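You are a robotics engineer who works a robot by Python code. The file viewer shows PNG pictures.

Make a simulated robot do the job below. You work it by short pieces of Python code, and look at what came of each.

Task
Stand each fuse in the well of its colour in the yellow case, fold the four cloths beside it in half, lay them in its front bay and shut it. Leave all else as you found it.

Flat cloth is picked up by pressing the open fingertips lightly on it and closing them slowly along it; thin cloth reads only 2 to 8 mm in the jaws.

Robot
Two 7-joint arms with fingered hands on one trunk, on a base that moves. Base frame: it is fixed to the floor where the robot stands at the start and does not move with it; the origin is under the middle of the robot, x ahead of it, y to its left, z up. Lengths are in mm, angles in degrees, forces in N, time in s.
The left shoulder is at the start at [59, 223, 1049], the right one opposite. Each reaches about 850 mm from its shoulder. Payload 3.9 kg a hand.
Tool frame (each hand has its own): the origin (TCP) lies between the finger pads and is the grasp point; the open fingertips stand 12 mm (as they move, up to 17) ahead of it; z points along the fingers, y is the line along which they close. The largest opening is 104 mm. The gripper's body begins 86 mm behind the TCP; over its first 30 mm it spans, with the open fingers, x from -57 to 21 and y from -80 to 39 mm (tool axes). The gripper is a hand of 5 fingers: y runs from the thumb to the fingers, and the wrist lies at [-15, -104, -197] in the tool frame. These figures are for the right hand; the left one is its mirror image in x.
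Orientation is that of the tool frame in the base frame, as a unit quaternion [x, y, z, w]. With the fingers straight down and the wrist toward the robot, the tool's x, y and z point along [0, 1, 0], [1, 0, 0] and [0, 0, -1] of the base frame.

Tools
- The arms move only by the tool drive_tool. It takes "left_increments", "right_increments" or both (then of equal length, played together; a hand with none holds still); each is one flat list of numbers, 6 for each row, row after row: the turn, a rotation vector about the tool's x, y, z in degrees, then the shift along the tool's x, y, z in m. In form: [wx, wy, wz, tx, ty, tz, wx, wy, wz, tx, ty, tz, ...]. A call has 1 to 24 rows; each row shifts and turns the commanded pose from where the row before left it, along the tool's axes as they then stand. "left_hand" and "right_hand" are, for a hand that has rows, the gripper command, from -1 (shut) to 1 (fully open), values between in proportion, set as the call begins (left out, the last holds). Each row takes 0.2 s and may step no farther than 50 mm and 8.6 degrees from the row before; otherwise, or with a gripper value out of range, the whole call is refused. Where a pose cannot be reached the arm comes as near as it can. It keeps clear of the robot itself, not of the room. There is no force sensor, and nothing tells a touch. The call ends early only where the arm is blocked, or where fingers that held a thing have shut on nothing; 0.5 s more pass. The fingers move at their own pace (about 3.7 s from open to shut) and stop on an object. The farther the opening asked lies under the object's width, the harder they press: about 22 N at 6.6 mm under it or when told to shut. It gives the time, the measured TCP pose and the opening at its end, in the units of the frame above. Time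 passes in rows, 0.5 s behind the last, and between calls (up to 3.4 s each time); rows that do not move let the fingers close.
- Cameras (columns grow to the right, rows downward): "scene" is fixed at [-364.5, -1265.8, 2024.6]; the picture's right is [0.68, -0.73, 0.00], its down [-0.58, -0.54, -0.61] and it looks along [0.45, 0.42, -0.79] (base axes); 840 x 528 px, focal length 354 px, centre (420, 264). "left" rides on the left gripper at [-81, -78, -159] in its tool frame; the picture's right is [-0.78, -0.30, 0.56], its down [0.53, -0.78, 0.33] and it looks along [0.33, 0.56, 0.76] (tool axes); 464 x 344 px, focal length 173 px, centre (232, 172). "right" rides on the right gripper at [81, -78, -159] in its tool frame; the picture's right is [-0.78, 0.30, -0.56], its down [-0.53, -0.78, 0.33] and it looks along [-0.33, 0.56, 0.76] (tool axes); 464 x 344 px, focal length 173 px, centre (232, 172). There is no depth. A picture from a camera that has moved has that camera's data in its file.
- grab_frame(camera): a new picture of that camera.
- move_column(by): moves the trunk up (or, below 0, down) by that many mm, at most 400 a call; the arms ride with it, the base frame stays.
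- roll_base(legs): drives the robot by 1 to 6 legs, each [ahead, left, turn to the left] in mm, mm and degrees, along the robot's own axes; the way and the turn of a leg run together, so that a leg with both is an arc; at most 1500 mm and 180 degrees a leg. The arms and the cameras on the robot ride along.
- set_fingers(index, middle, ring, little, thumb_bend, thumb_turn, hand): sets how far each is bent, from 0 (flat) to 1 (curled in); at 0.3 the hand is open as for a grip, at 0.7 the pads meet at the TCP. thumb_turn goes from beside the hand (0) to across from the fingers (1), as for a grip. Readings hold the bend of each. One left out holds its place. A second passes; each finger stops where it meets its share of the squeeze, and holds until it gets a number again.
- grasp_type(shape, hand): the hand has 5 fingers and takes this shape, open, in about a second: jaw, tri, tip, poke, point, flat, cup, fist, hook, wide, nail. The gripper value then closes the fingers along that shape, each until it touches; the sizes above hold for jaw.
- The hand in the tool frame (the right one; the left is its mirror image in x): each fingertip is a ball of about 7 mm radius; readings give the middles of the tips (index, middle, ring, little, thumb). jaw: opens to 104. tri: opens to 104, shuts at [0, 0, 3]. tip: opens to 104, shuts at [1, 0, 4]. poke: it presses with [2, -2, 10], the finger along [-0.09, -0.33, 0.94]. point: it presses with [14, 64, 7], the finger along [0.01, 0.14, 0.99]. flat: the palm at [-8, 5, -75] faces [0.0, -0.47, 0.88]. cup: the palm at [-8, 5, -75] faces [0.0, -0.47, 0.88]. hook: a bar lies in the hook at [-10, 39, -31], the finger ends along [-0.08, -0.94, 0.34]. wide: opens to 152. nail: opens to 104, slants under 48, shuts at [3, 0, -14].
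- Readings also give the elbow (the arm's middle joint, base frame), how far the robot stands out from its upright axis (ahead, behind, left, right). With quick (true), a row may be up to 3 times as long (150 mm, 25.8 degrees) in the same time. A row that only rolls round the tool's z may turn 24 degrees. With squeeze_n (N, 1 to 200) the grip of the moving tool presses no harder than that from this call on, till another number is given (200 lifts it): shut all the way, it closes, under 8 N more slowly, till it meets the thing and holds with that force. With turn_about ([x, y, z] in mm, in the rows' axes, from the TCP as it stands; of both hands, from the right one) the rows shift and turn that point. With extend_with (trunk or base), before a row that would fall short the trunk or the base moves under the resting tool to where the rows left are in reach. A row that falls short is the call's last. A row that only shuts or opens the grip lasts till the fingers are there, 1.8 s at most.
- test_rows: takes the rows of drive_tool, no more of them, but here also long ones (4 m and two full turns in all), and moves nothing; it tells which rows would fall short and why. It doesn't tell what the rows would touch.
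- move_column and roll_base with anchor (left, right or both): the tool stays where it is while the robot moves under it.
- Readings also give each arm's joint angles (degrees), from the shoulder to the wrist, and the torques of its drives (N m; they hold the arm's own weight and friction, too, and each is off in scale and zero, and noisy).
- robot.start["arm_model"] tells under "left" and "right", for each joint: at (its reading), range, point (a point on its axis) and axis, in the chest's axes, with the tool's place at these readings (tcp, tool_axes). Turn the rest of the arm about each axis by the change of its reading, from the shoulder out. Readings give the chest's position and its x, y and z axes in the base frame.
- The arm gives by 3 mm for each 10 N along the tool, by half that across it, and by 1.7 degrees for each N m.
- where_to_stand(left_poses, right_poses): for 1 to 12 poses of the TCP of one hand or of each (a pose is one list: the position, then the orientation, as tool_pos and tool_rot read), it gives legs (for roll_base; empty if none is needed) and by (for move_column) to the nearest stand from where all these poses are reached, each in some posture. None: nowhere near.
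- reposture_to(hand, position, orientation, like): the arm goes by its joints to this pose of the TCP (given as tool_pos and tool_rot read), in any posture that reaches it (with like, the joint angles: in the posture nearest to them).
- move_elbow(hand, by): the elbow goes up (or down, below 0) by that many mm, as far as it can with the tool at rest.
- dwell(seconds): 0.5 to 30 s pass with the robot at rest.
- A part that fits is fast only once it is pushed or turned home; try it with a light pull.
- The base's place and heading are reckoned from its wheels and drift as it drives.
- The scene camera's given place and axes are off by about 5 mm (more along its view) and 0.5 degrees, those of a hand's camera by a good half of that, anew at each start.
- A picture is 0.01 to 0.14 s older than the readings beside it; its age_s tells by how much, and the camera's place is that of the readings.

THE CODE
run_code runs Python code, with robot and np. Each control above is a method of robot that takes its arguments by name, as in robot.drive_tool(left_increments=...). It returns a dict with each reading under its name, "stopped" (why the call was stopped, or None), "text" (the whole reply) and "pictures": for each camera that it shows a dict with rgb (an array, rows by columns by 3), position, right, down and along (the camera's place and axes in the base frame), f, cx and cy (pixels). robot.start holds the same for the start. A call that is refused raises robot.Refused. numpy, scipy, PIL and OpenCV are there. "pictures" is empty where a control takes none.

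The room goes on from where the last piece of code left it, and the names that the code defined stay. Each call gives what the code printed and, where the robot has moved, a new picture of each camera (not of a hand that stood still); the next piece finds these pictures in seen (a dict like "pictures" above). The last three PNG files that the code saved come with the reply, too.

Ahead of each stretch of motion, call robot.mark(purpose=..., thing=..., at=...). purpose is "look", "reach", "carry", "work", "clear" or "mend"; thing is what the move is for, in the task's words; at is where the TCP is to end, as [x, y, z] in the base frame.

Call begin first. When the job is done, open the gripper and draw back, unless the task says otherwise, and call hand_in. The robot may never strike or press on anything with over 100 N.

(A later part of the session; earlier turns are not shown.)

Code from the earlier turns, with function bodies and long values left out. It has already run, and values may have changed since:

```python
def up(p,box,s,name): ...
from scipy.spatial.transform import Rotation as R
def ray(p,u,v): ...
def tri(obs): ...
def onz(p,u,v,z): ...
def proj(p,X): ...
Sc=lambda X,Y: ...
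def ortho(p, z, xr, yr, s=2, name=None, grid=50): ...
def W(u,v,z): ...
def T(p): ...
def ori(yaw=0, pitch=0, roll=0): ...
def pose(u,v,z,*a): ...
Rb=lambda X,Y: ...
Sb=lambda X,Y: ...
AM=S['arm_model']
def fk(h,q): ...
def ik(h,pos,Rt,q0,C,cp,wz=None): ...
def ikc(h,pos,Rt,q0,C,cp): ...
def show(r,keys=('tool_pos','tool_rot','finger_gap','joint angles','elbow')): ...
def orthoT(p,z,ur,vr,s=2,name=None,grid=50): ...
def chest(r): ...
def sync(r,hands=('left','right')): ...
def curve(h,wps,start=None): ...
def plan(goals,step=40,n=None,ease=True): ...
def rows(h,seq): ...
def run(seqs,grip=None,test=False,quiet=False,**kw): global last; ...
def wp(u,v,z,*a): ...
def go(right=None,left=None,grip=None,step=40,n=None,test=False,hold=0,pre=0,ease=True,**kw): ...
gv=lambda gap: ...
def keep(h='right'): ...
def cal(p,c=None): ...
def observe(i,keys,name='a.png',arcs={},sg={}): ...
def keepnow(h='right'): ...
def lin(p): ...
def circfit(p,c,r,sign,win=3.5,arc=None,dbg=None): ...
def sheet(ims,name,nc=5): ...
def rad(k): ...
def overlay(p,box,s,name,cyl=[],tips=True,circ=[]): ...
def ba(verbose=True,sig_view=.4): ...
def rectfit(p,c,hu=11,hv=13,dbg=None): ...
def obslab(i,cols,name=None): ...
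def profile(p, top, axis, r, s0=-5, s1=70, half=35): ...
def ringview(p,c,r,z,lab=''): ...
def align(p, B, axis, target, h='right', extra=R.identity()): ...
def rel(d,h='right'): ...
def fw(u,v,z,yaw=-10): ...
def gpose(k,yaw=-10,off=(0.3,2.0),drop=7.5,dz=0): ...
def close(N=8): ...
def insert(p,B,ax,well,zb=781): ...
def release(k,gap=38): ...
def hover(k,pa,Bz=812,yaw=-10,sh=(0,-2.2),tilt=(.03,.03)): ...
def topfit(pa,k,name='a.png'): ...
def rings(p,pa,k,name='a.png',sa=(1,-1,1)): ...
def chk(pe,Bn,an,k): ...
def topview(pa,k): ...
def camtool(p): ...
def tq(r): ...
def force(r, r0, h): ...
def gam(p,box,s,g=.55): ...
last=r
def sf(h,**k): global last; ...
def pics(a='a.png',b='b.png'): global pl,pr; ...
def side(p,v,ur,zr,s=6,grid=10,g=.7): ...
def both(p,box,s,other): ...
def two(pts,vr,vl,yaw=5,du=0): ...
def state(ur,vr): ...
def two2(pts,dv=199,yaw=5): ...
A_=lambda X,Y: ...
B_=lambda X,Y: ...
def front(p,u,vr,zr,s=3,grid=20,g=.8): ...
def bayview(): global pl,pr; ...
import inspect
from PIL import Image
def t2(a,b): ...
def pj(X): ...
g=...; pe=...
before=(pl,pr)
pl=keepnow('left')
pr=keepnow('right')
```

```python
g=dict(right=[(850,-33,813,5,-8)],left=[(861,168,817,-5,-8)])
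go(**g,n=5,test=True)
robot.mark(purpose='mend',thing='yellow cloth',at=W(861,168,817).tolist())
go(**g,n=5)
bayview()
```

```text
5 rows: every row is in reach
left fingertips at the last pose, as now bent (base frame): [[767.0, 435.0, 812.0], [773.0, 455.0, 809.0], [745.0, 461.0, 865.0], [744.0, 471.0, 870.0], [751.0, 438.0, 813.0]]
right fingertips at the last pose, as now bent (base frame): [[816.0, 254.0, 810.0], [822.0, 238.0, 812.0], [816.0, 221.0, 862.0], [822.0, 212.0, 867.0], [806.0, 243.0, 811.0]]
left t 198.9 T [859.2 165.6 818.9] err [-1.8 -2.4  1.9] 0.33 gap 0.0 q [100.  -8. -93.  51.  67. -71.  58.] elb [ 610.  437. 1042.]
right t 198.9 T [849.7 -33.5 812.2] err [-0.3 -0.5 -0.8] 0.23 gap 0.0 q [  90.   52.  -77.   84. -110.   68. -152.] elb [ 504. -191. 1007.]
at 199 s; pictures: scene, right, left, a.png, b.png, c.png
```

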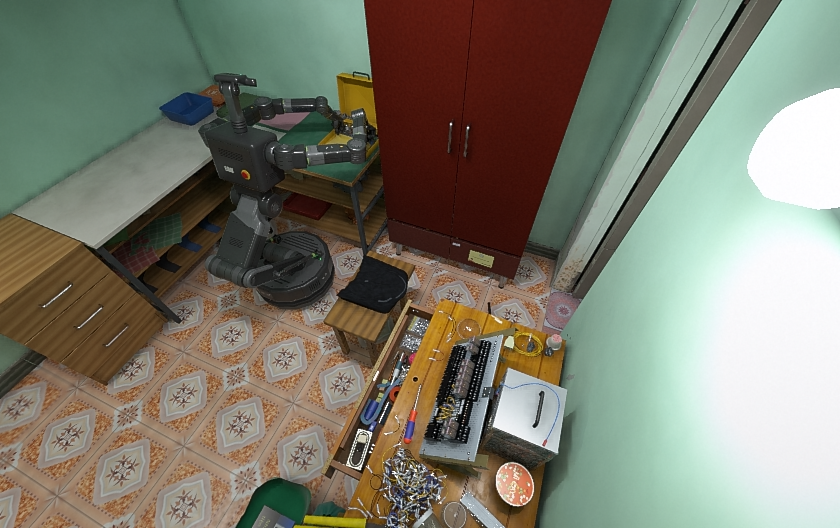

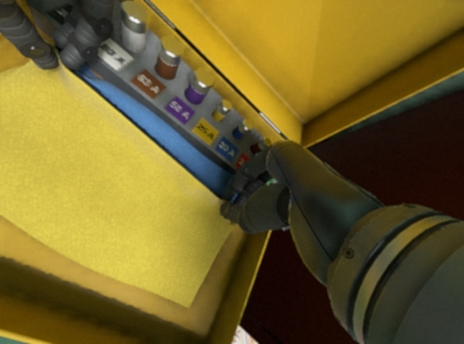

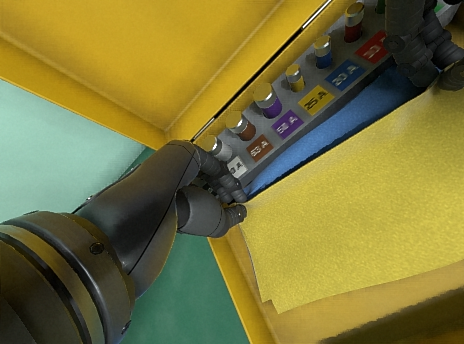

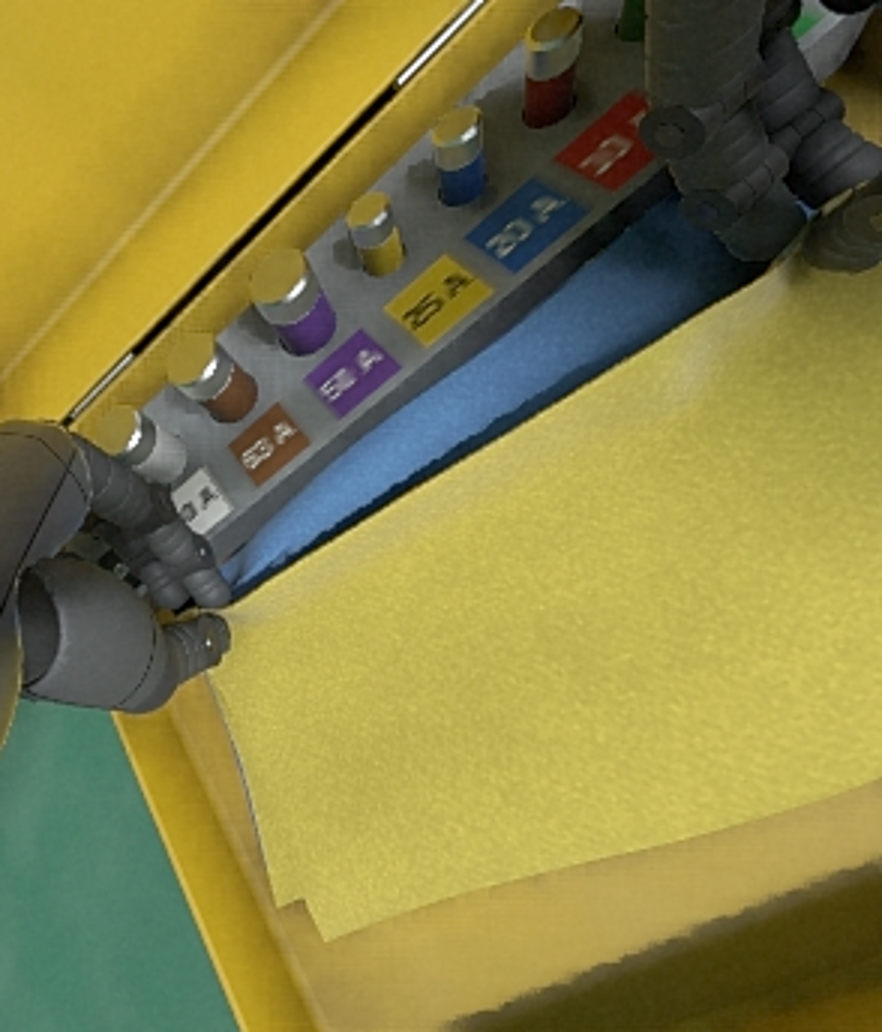

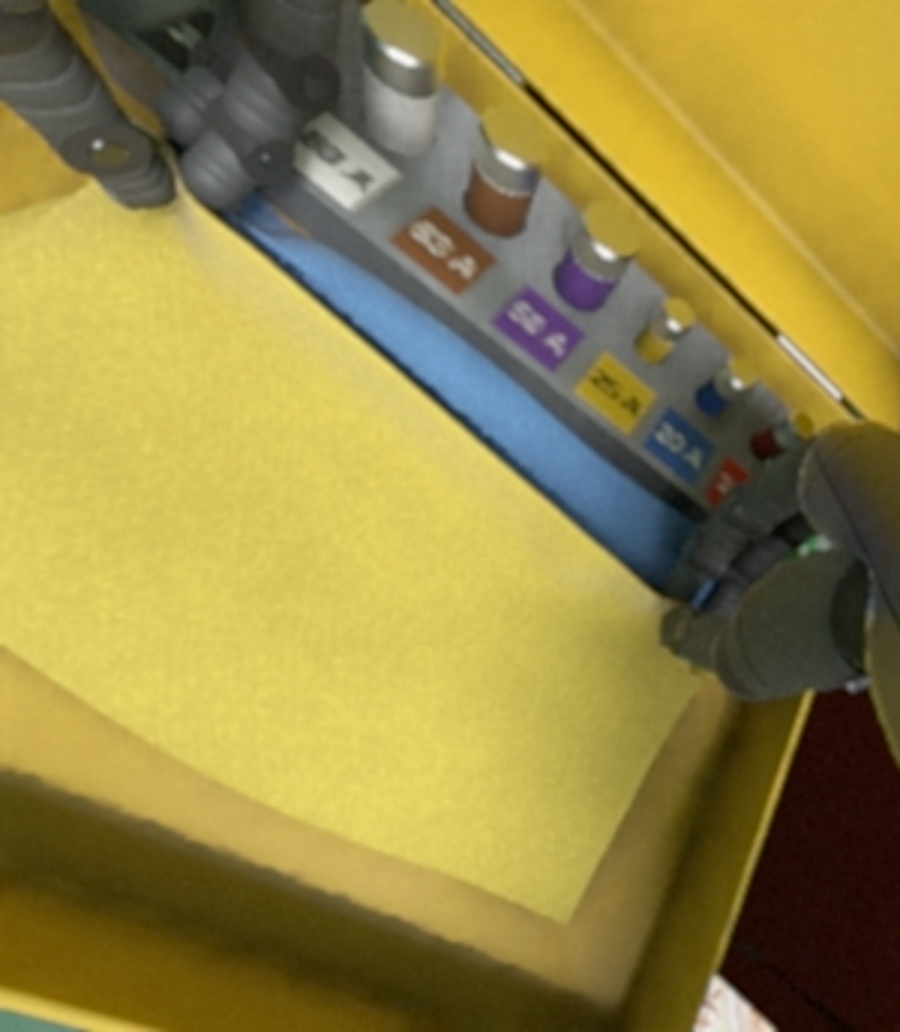

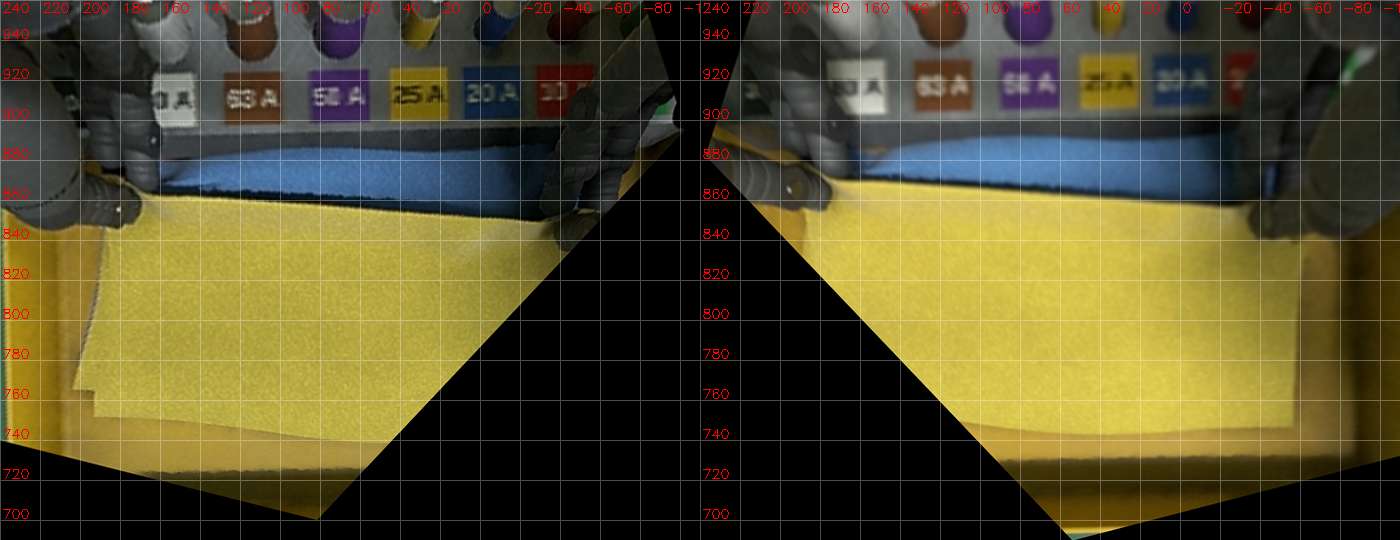

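```python
tq(last)
robot.mark(purpose='clear',thing='yellow cloth',at=W(830,-10,880).tolist())
sf('left',index=.67,middle=.66,thumb_bend=.6)
sf('right',index=.61,middle=.61,thumb_bend=.63)
go(right=[(849,-33,835,5,-6),(828,-10,880,5,0)],left=[(857,168,840,-5,-6),(828,191,881,-5,0)],step=25)
bayview()
```

```text
torq L [16.53, 3.2, 3.01, -2.19, -1.24, 0.1, -0.14] R [12.09, 1.14, 4.69, -0.04, -0.34, -0.26, -0.03]
tips L [[-6.9, 4.5, 1.3], [13.1, 15.9, 1.5], [24.3, -16.1, -48.2], [33.8, -15.5, -52.9], [0.8, -7.5, 2.8]] 
tips R [[6.4, 5.4, 1.0], [-11.0, 3.1, 0.5], [-24.5, -15.9, -48.1], [-33.6, -14.8, -53.5], [-0.6, -9.0, 3.0]]
left 200.5 None [0.67, 0.67, 0.92, 0.92, 0.62, 1.0] [[-6.2, 11.0, 4.2], [8.7, 12.1, 3.0], [24.3, -16.1, -48.2], [33.8, -15.5, -52.9], [-0.3, -21.4, 3.5]] 17.6
right 201.8 None [0.61, 0.61, 0.92, 0.92, 0.63, 1.0] [[5.8, 18.6, 4.1], [-11.7, 17.8, 4.0], [-24.5, -15.9, -48.1], [-33.6, -14.8, -53.5], [0.0, -17.9, 2.1]] 20.8
left t 204.0 T [828.3 191.8 878.7] err [ 0.3  0.8 -2.3] 0.25 gap 17.7 q [107.   3. -94.  76.  62. -76.  72.] elb [ 613.  500. 1083.]
right t 204.0 T [828.7  -9.4 879.5] err [ 0.7  0.6 -0.5] 0.27 gap 20.8 q [  95.   58.  -76.   98. -114.   69. -142.] elb [ 482. -210. 1030.]
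at 204 s; pictures: scene, right, left, a.png, b.png, c.png
```

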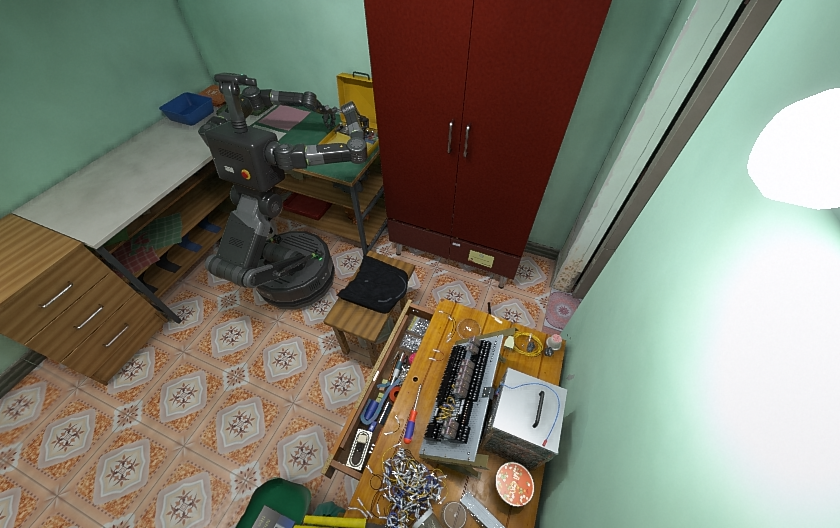

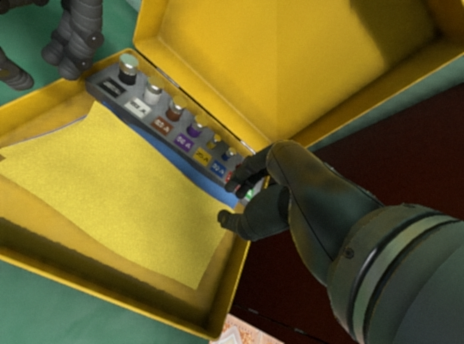

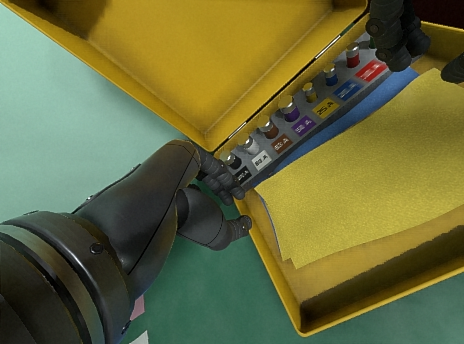

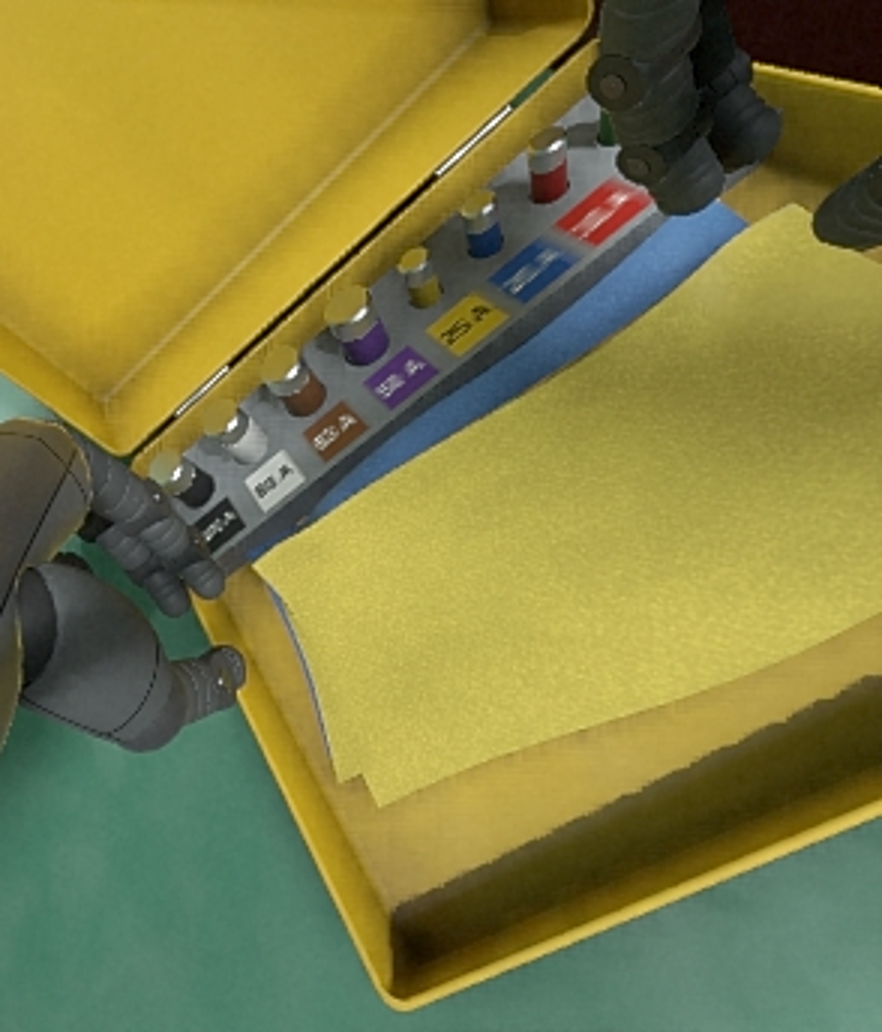

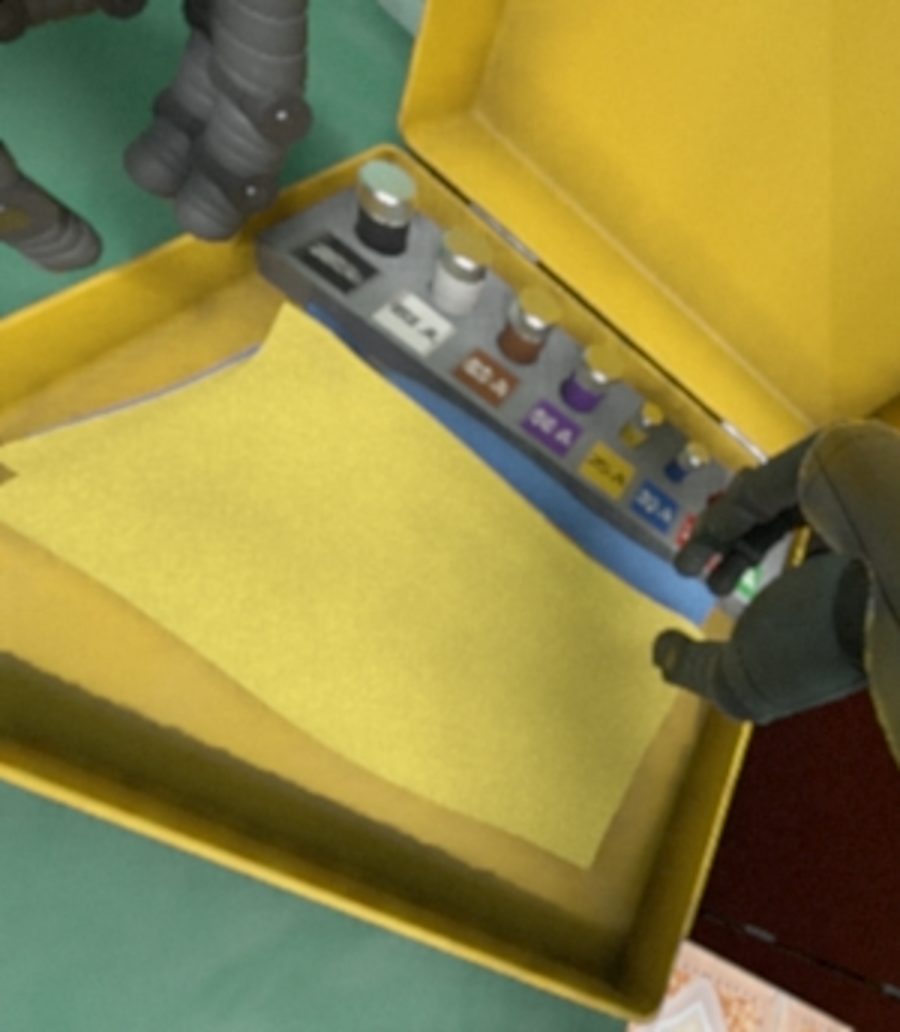

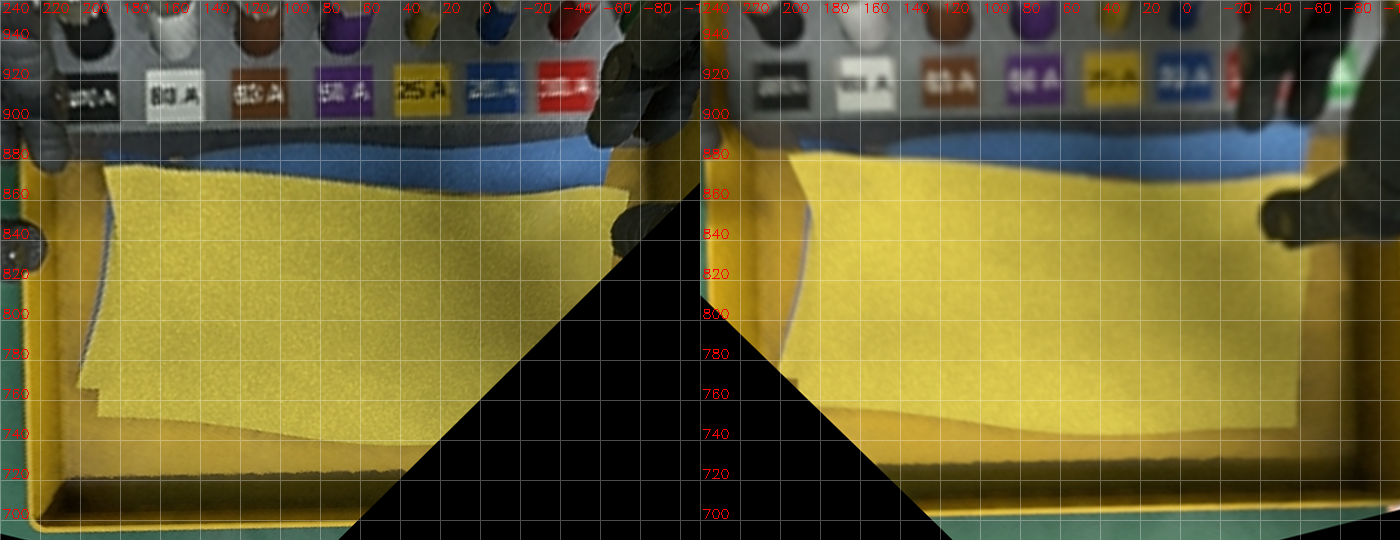

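```python
print([k for k in last.keys()])
print(last['text'][:1500])
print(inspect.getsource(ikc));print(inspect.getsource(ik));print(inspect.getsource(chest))
def pose(u,v,z,*a):
    p,r=wp(u,v,z,*a);return list(p)+list(r.as_quat())
r=robot.where_to_stand(left_poses=[pose(919,738,793,-5,0),pose(919,738,930,-5,0)],right_poses=[pose(919,538,793,5,0),pose(919,538,930,5,0)]);print(r['text'])
```

```text
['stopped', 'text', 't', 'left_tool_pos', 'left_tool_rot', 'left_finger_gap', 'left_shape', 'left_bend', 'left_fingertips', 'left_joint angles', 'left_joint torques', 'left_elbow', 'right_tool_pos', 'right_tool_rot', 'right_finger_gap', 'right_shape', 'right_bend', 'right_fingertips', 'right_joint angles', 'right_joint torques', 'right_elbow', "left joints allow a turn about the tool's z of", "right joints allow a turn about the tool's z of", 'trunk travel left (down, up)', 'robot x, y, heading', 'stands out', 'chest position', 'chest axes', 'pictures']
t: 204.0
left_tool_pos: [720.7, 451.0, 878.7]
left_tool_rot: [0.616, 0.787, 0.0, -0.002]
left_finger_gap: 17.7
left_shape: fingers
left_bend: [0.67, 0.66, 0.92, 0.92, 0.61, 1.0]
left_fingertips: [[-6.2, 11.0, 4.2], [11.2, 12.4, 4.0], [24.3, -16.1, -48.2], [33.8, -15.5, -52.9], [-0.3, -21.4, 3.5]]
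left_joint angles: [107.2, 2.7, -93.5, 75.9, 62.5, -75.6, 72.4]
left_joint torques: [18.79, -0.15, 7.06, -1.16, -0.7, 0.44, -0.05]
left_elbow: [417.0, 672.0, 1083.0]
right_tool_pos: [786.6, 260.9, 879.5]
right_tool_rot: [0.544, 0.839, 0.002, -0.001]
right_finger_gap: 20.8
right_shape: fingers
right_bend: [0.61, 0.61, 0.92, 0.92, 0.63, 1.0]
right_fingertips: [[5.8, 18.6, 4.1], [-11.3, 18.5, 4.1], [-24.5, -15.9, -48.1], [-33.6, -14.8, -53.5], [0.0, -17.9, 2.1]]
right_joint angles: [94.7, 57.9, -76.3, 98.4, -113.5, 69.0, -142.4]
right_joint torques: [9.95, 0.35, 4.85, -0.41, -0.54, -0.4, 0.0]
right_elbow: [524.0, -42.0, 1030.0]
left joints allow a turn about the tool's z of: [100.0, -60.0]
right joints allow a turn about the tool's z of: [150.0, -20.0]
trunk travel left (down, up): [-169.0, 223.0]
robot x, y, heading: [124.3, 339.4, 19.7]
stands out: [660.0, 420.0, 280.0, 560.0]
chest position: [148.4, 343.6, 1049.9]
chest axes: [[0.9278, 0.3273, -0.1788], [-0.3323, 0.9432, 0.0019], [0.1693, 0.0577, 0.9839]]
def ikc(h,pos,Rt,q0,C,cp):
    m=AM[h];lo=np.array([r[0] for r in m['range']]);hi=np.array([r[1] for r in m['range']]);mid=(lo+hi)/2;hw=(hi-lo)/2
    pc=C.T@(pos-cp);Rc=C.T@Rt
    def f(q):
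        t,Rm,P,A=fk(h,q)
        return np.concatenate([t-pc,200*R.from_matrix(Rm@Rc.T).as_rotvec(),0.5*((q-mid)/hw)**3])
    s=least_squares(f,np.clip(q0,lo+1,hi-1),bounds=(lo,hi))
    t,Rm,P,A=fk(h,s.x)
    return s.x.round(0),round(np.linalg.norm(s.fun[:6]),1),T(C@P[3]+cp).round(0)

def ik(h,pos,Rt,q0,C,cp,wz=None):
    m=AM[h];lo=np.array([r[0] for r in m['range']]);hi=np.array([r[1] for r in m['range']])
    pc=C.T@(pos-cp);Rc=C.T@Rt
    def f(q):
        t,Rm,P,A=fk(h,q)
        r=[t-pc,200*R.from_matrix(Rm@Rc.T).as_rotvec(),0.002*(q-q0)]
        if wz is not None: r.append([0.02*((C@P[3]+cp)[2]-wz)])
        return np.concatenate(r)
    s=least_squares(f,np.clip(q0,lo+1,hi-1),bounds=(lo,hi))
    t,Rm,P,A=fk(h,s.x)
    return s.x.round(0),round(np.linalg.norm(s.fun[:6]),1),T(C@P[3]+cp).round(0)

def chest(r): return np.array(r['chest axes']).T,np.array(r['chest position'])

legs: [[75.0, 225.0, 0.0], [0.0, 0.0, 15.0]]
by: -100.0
at 204 s; pictures: scene
```

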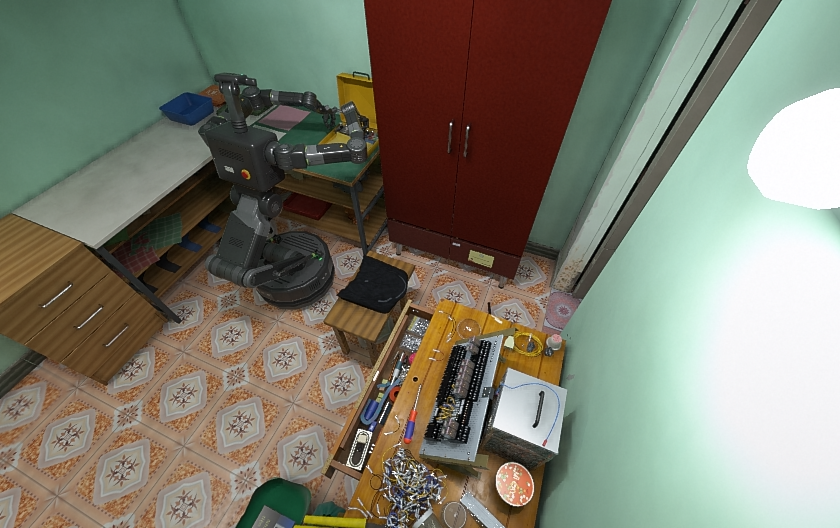

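```python
C0,cp0=chest(last);bx,by_,bh=last['robot x, y, heading'];b0=np.array([bx,by_,0.])
def stand(u,v,dh,dz=0):
    Rz=R.from_euler('z',dh,degrees=True).as_matrix();return Rz@C0,W(u,v,0)+Rz@(cp0-b0)+np.array([0,0,dz])
ql=np.array(last['left_joint angles']);qr=np.array(last['right_joint angles'])
def chk(st,poses):
    C,cp=stand(*st);print(st)
    for n,h,w in poses:
        p,r=wp(*w);q,e,el=ikc(h,p,r.as_matrix(),ql if h=='left' else qr,C,cp);print('  ',n,h,q.astype(int).tolist(),e,el)
pink=[('pink','right',(919,540,792,5,0)),('pink','left',(919,740,792,-5,0))]
white=[('white','right',(638,532,792,5,0)),('white','left',(638,732,792,-5,0))]
bay=[('bay','right',(850,-33,818,5,-6)),('bay','left',(848,168,820,-5,-6)),('pre','right',(660,-33,930,5,0)),('pre','left',(660,168,930,-5,0))]
for st in [(250,470,0),(245,450,5),(240,430,10),(245,400,14),(250,380,18)]: chk(st,pink)
for st in [(250,335,0),(240,335,0),(240,320,4),(228,281,0)]: chk(st,white+bay)
print(AM['left']['range'])
```

```text
(250, 470, 0)
   pink right [100, -2, -101, 56, -117, 61, -116] 0.0 [ 641.  274. 1037.]
   pink left [81, 44, -68, 78, 57, -62, 30] 0.0 [547. 902. 969.]
(245, 450, 5)
   pink right [100, 2, -102, 59, -118, 62, -112] 0.0 [ 655.  264. 1040.]
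   pink left [82, 36, -67, 70, 59, -61, 23] 0.0 [534. 873. 966.]
(240, 430, 10)
   pink right [101, 7, -103, 61, -119, 63, -109] 0.0 [ 668.  257. 1042.]
   pink left [84, 27, -66, 59, 60, -60, 15] 0.0 [523. 838. 966.]
(245, 400, 14)
   pink right [101, 8, -103, 63, -119, 65, -106] 0.0 [ 686.  248. 1044.]
   pink left [85, 22, -65, 52, 63, -58, 7] 0.0 [516. 804. 969.]
(250, 380, 18)
   pink right [102, 12, -104, 66, -120, 67, -102] 0.0 [ 705.  240. 1047.]
   pink left [86, 16, -65, 44, 65, -57, 1] 0.0 [514. 775. 975.]
(250, 335, 0)
   white right [106, -18, -104, 93, -121, 86, -68] 0.0 [ 618.  228. 1070.]
   white left [47, 104, -56, 129, 63, -36, 40] 0.0 [ 280.  874. 1102.]
   bay right [98, 62, -90, 88, -104, 60, -155] 0.0 [ 489. -171. 1035.]
   bay left [97, -14, -88, 53, 59, -75, 65] 0.0 [ 625.  458. 1029.]
   pre right [35, 107, -16, 130, -92, 56, -145] 0.0 [ 295. -208. 1134.]
   pre left [126, -8, -95, 98, 77, -85, 103] 0.0 [ 603.  487. 1180.]
(240, 335, 0)
   white right [106, -17, -104, 92, -121, 85, -70] 0.0 [ 609.  225. 1069.]
   white left [45, 102, -53, 128, 63, -37, 39] 0.0 [ 278.  876. 1096.]
   bay right [98, 60, -90, 85, -103, 59, -156] 0.0 [ 487. -166. 1036.]
   bay left [97, -15, -88, 49, 59, -74, 62] 0.0 [ 613.  451. 1028.]
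   pre right [29, 107, -11, 128, -92, 55, -145] 0.0 [ 295. -208. 1137.]
   pre left [125, -8, -95, 96, 76, -85, 101] 0.0 [ 595.  489. 1175.]
(240, 320, 4)
   white right [107, -16, -105, 92, -120, 86, -68] 0.0 [ 619.  229. 1073.]
   white left [34, 96, -39, 124, 67, -41, 32] 0.0 [ 266.  868. 1072.]
   bay right [97, 66, -89, 90, -105, 60, -153] 0.0 [ 493. -182. 1033.]
   bay left [97, -18, -87, 46, 59, -73, 59] 0.0 [ 598.  442. 1027.]
   pre right [46, 109, -26, 132, -93, 57, -142] 0.0 [ 301. -219. 1132.]
   pre left [124, -9, -94, 96, 76, -84, 99] 0.0 [ 583.  490. 1173.]
(228, 281, 0)
   white right [88, -23, -90, 78, -139, 95, -86] 4.5 [578. 201. 979.]
   white left [48, 103, -57, 118, 77, -33, 21] 0.0 [ 260.  821. 1097.]
   bay right [100, 54, -93, 86, -106, 60, -148] 0.0 [ 502. -200. 1040.]
   bay left [97, -5, -88, 59, 59, -75, 62] 0.0 [ 613.  452. 1027.]
   pre right [100, 82, -70, 131, -103, 78, -135] 0.0 [ 356. -269. 1047.]
   pre left [125, 2, -96, 105, 75, -84, 100] 0.0 [ 589.  489. 1178.]
[[-66.0, 170.0], [-23.0, 147.0], [-147.0, 147.0], [2.0, 144.0], [-164.0, 164.0], [-115.0, 115.0], [-172.0, 172.0]]
at 204 s; pictures: none, as the robot has not moved
```

```python
robot.mark(purpose='reach',thing='pink cloth',at=W(919,540,800).tolist())
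r=robot.roll_base(legs=[[30,127,12.3]]);last=r;sync(r)
print(r['stopped'],r['robot x, y, heading'],T(np.array(r['robot x, y, heading'][:2]+[0])));show(r)
pl=keepnow('left');pr=keepnow('right')
sheet([orthoT(cal(pl),780,(680,1110),(150,830),1.1,None,50),orthoT(cal(pr),776,(680,1110),(150,830),1.1,None,50)],'c.png',2)
```

```text
None [98.6, 463.4, 32.1] [244.09641433 406.0522879    0.        ]
t 205.9 stopped None
left T [848.9 450.6 878.8] gap 17.7 q [107.2, 2.6, -93.5, 75.9, 62.5, -75.7, 72.4] elbow [ 572.  704. 1083.]
right T [893.  255.  879.9] gap 20.8 q [94.8, 58.0, -76.3, 98.5, -113.5, 69.1, -142.3] elbow [ 599.  -17. 1030.]
at 206 s; pictures: scene, right, left, c.png
```

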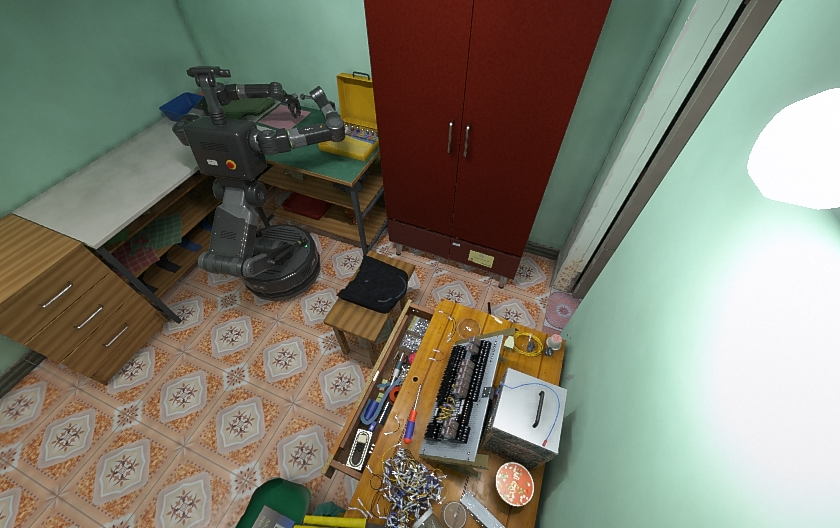

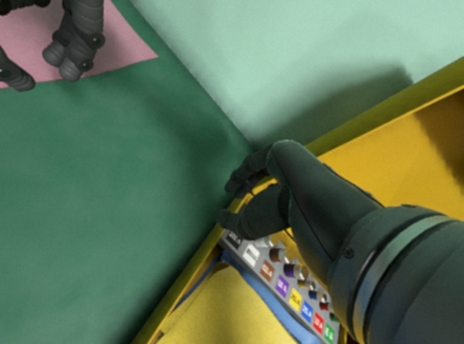

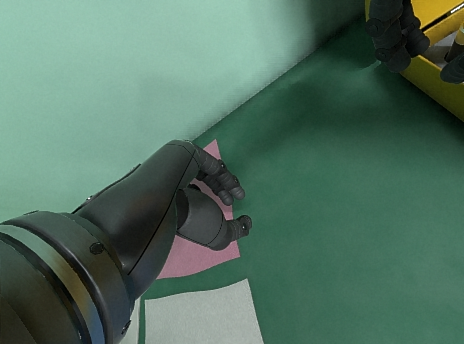

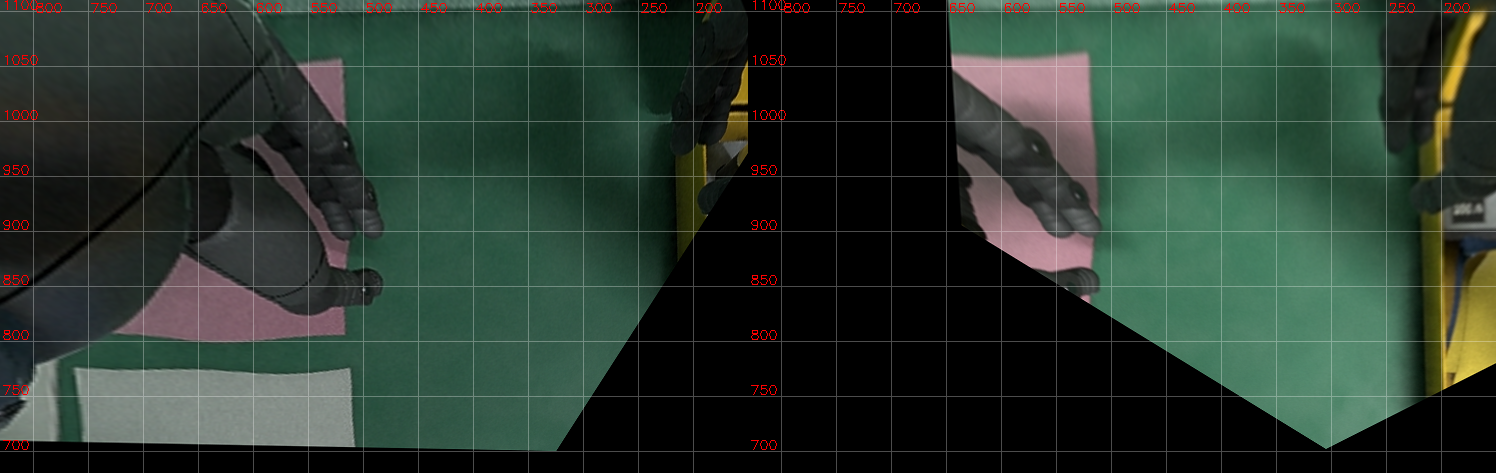

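```python
for h in ('left','right'): sf(h,index=.36,middle=.36,thumb_bend=.68)
g=dict(right=[(905,400,872,10,0),(919,538,825,5,-.5)],left=[(890,600,872,2,0),(919,738,825,-5,.6)])
go(**g,test=True)
go(**g)
pl=keepnow('left');pr=keepnow('right')
sheet([orthoT(cal(pl),780,(780,1090),(470,830),2,None,20),orthoT(cal(pr),776,(780,1090),(470,830),2,None,20)],'c.png',2)
Image.fromarray(gam(pr,(0,0,300,270),4,.7)).save('b.png')
```

```text
left 207.2 None [0.36, 0.39, 0.92, 0.92, 0.68, 1.0] [[-6.3, 50.8, 3.6], [11.1, 46.8, 4.4], [24.3, -16.1, -48.2], [33.8, -15.5, -52.9], [-0.7, -11.6, 2.8]] 46.5
right 208.4 None [0.36, 0.37, 0.92, 0.92, 0.68, 1.0] [[6.0, 50.7, 3.6], [-11.3, 49.8, 4.0], [-24.5, -15.9, -48.1], [-33.6, -14.8, -53.5], [0.4, -10.2, 2.9]] 47.1
9 rows: every row is in reach
left fingertips at the last pose, as now bent (base frame): [[680.0, 1004.0, 822.0], [675.0, 1021.0, 822.0], [607.0, 1017.0, 873.0], [605.0, 1027.0, 878.0], [618.0, 995.0, 822.0]]
right fingertips at the last pose, as now bent (base frame): [[738.0, 834.0, 820.0], [745.0, 819.0, 820.0], [689.0, 780.0, 873.0], [694.0, 771.0, 878.0], [684.0, 803.0, 822.0]]
left t 211.5 T [919.1 738.8 824.7] err [ 0.1  0.8 -0.3] 0.22 gap 46.6 q [ 97.  27. -88.  58.  78. -52.  16.] elb [ 516.  832. 1030.]
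right t 211.5 T [919.7 538.2 824.4] err [ 0.7  0.2 -0.6] 0.33 gap 47.1 q [  95.    9.  -84.   63. -130.   76. -115.] elb [ 678.  243. 1015.]
at 212 s; pictures: scene, right, left, c.png, b.png
```

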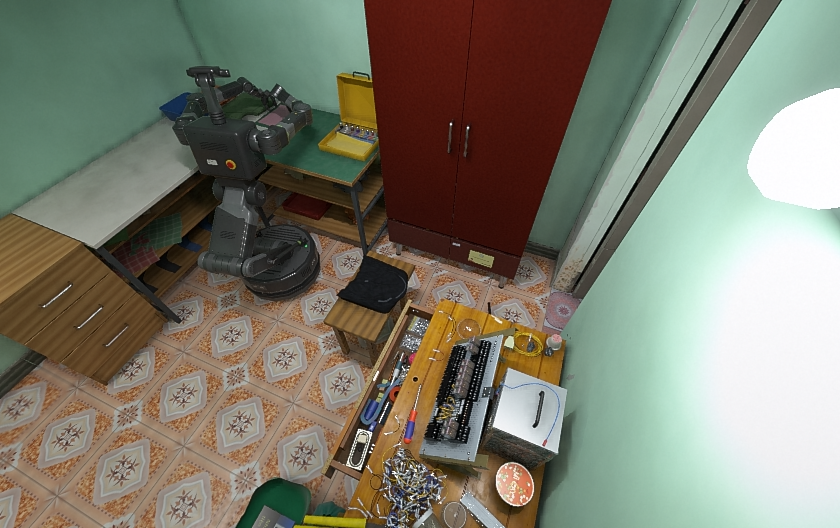

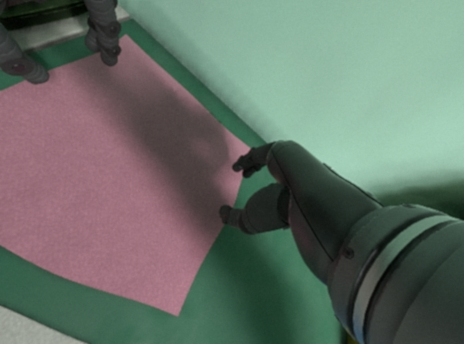

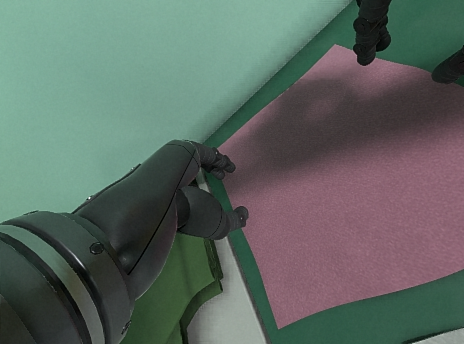

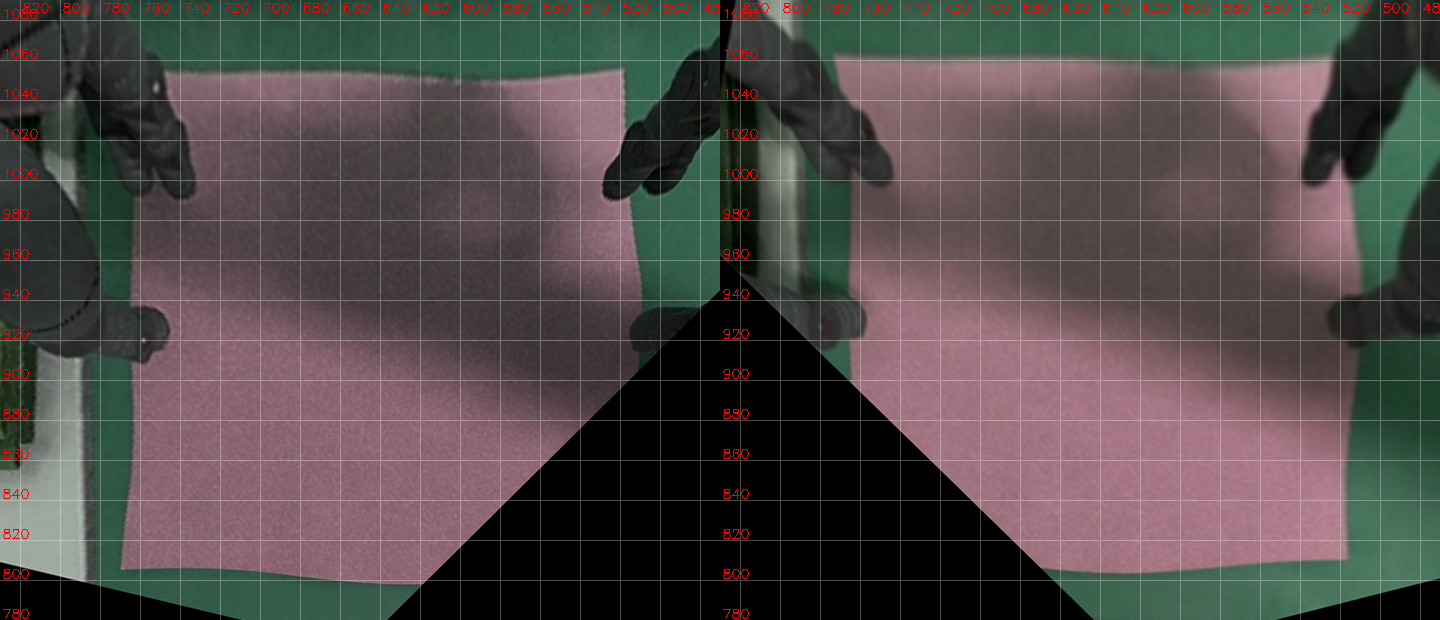

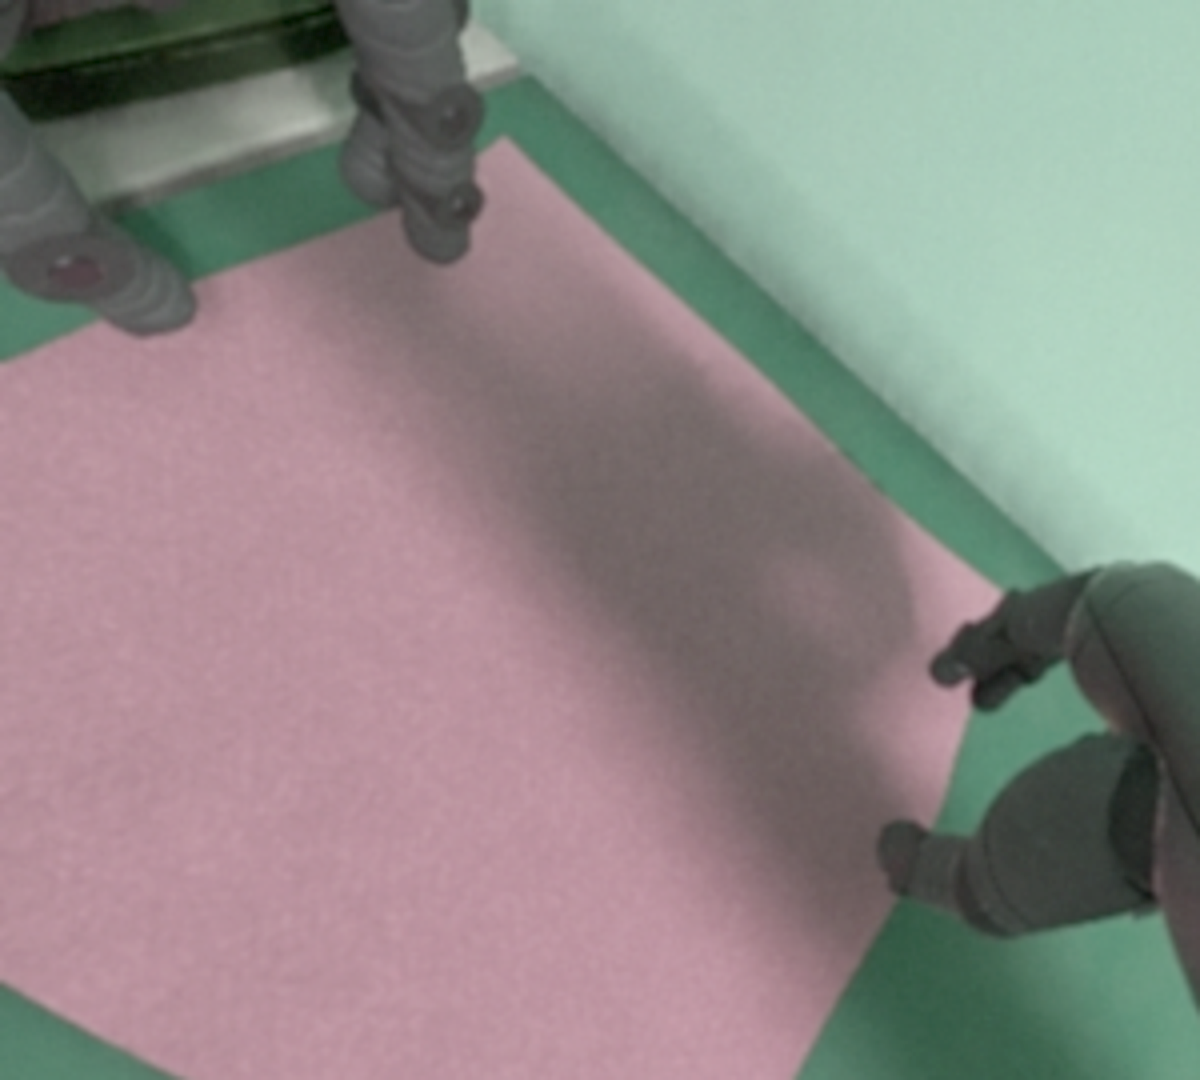

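```python
robot.mark(purpose='reach',thing='pink cloth',at=W(918.5,538,791).tolist())
r0=go(right=[(918.5,538,799,5,-.5)],left=[(918.5,737.5,799,-5,.6)],n=3)
r=go(right=[(918.5,538,790.5,5,-.5)],left=[(918.5,737.5,790.5,-5,.6)],n=2)
state((780,1090),(470,830))
```

```text
left t 212.6 T [918.5 737.2 799.1] err [-0.  -0.3  0.1] 0.24 gap 46.6 q [ 95.  27. -88.  57.  76. -50.  16.] elb [ 516.  830. 1016.]
right t 212.6 T [918.6 538.3 798.9] err [ 0.1  0.3 -0.1] 0.37 gap 47.1 q [  93.    9.  -85.   63. -132.   74. -113.] elb [ 677.  243. 1002.]
left t 213.4 T [918.9 737.9 792.7] err [0.4 0.4 2.2] 0.26 gap 46.6 q [ 94.  27. -88.  57.  76. -49.  16.] elb [ 517.  829. 1012.]
right t 213.4 T [918.4 537.8 793. ] err [-0.1 -0.2  2.5] 0.44 gap 46.5 q [  92.    9.  -85.   63. -132.   73. -113.] elb [676. 243. 999.]
torq L [18.5, -0.78, 5.76, 1.15, -0.03, 0.84, 0.02] R [12.03, -0.61, 2.95, 0.04, -0.16, -0.14, -0.05]
tips L [[-6.3, 50.8, 3.6], [10.8, 51.2, 4.3], [24.3, -16.1, -48.2], [33.8, -15.5, -52.9], [0.0, -10.0, 3.2]] 
tips R [[6.0, 50.7, 3.6], [-10.7, 52.2, 3.8], [-24.5, -15.9, -48.1], [-33.6, -14.8, -53.5], [-0.8, -9.7, 2.3]]
[1.5 1.4 2.5] [0.6 0.6 2.6] [918.9 737.9 792.7] [918.4 537.8 793. ]
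at 213 s; pictures: scene, right, left, a.png, b.png, c.png
```

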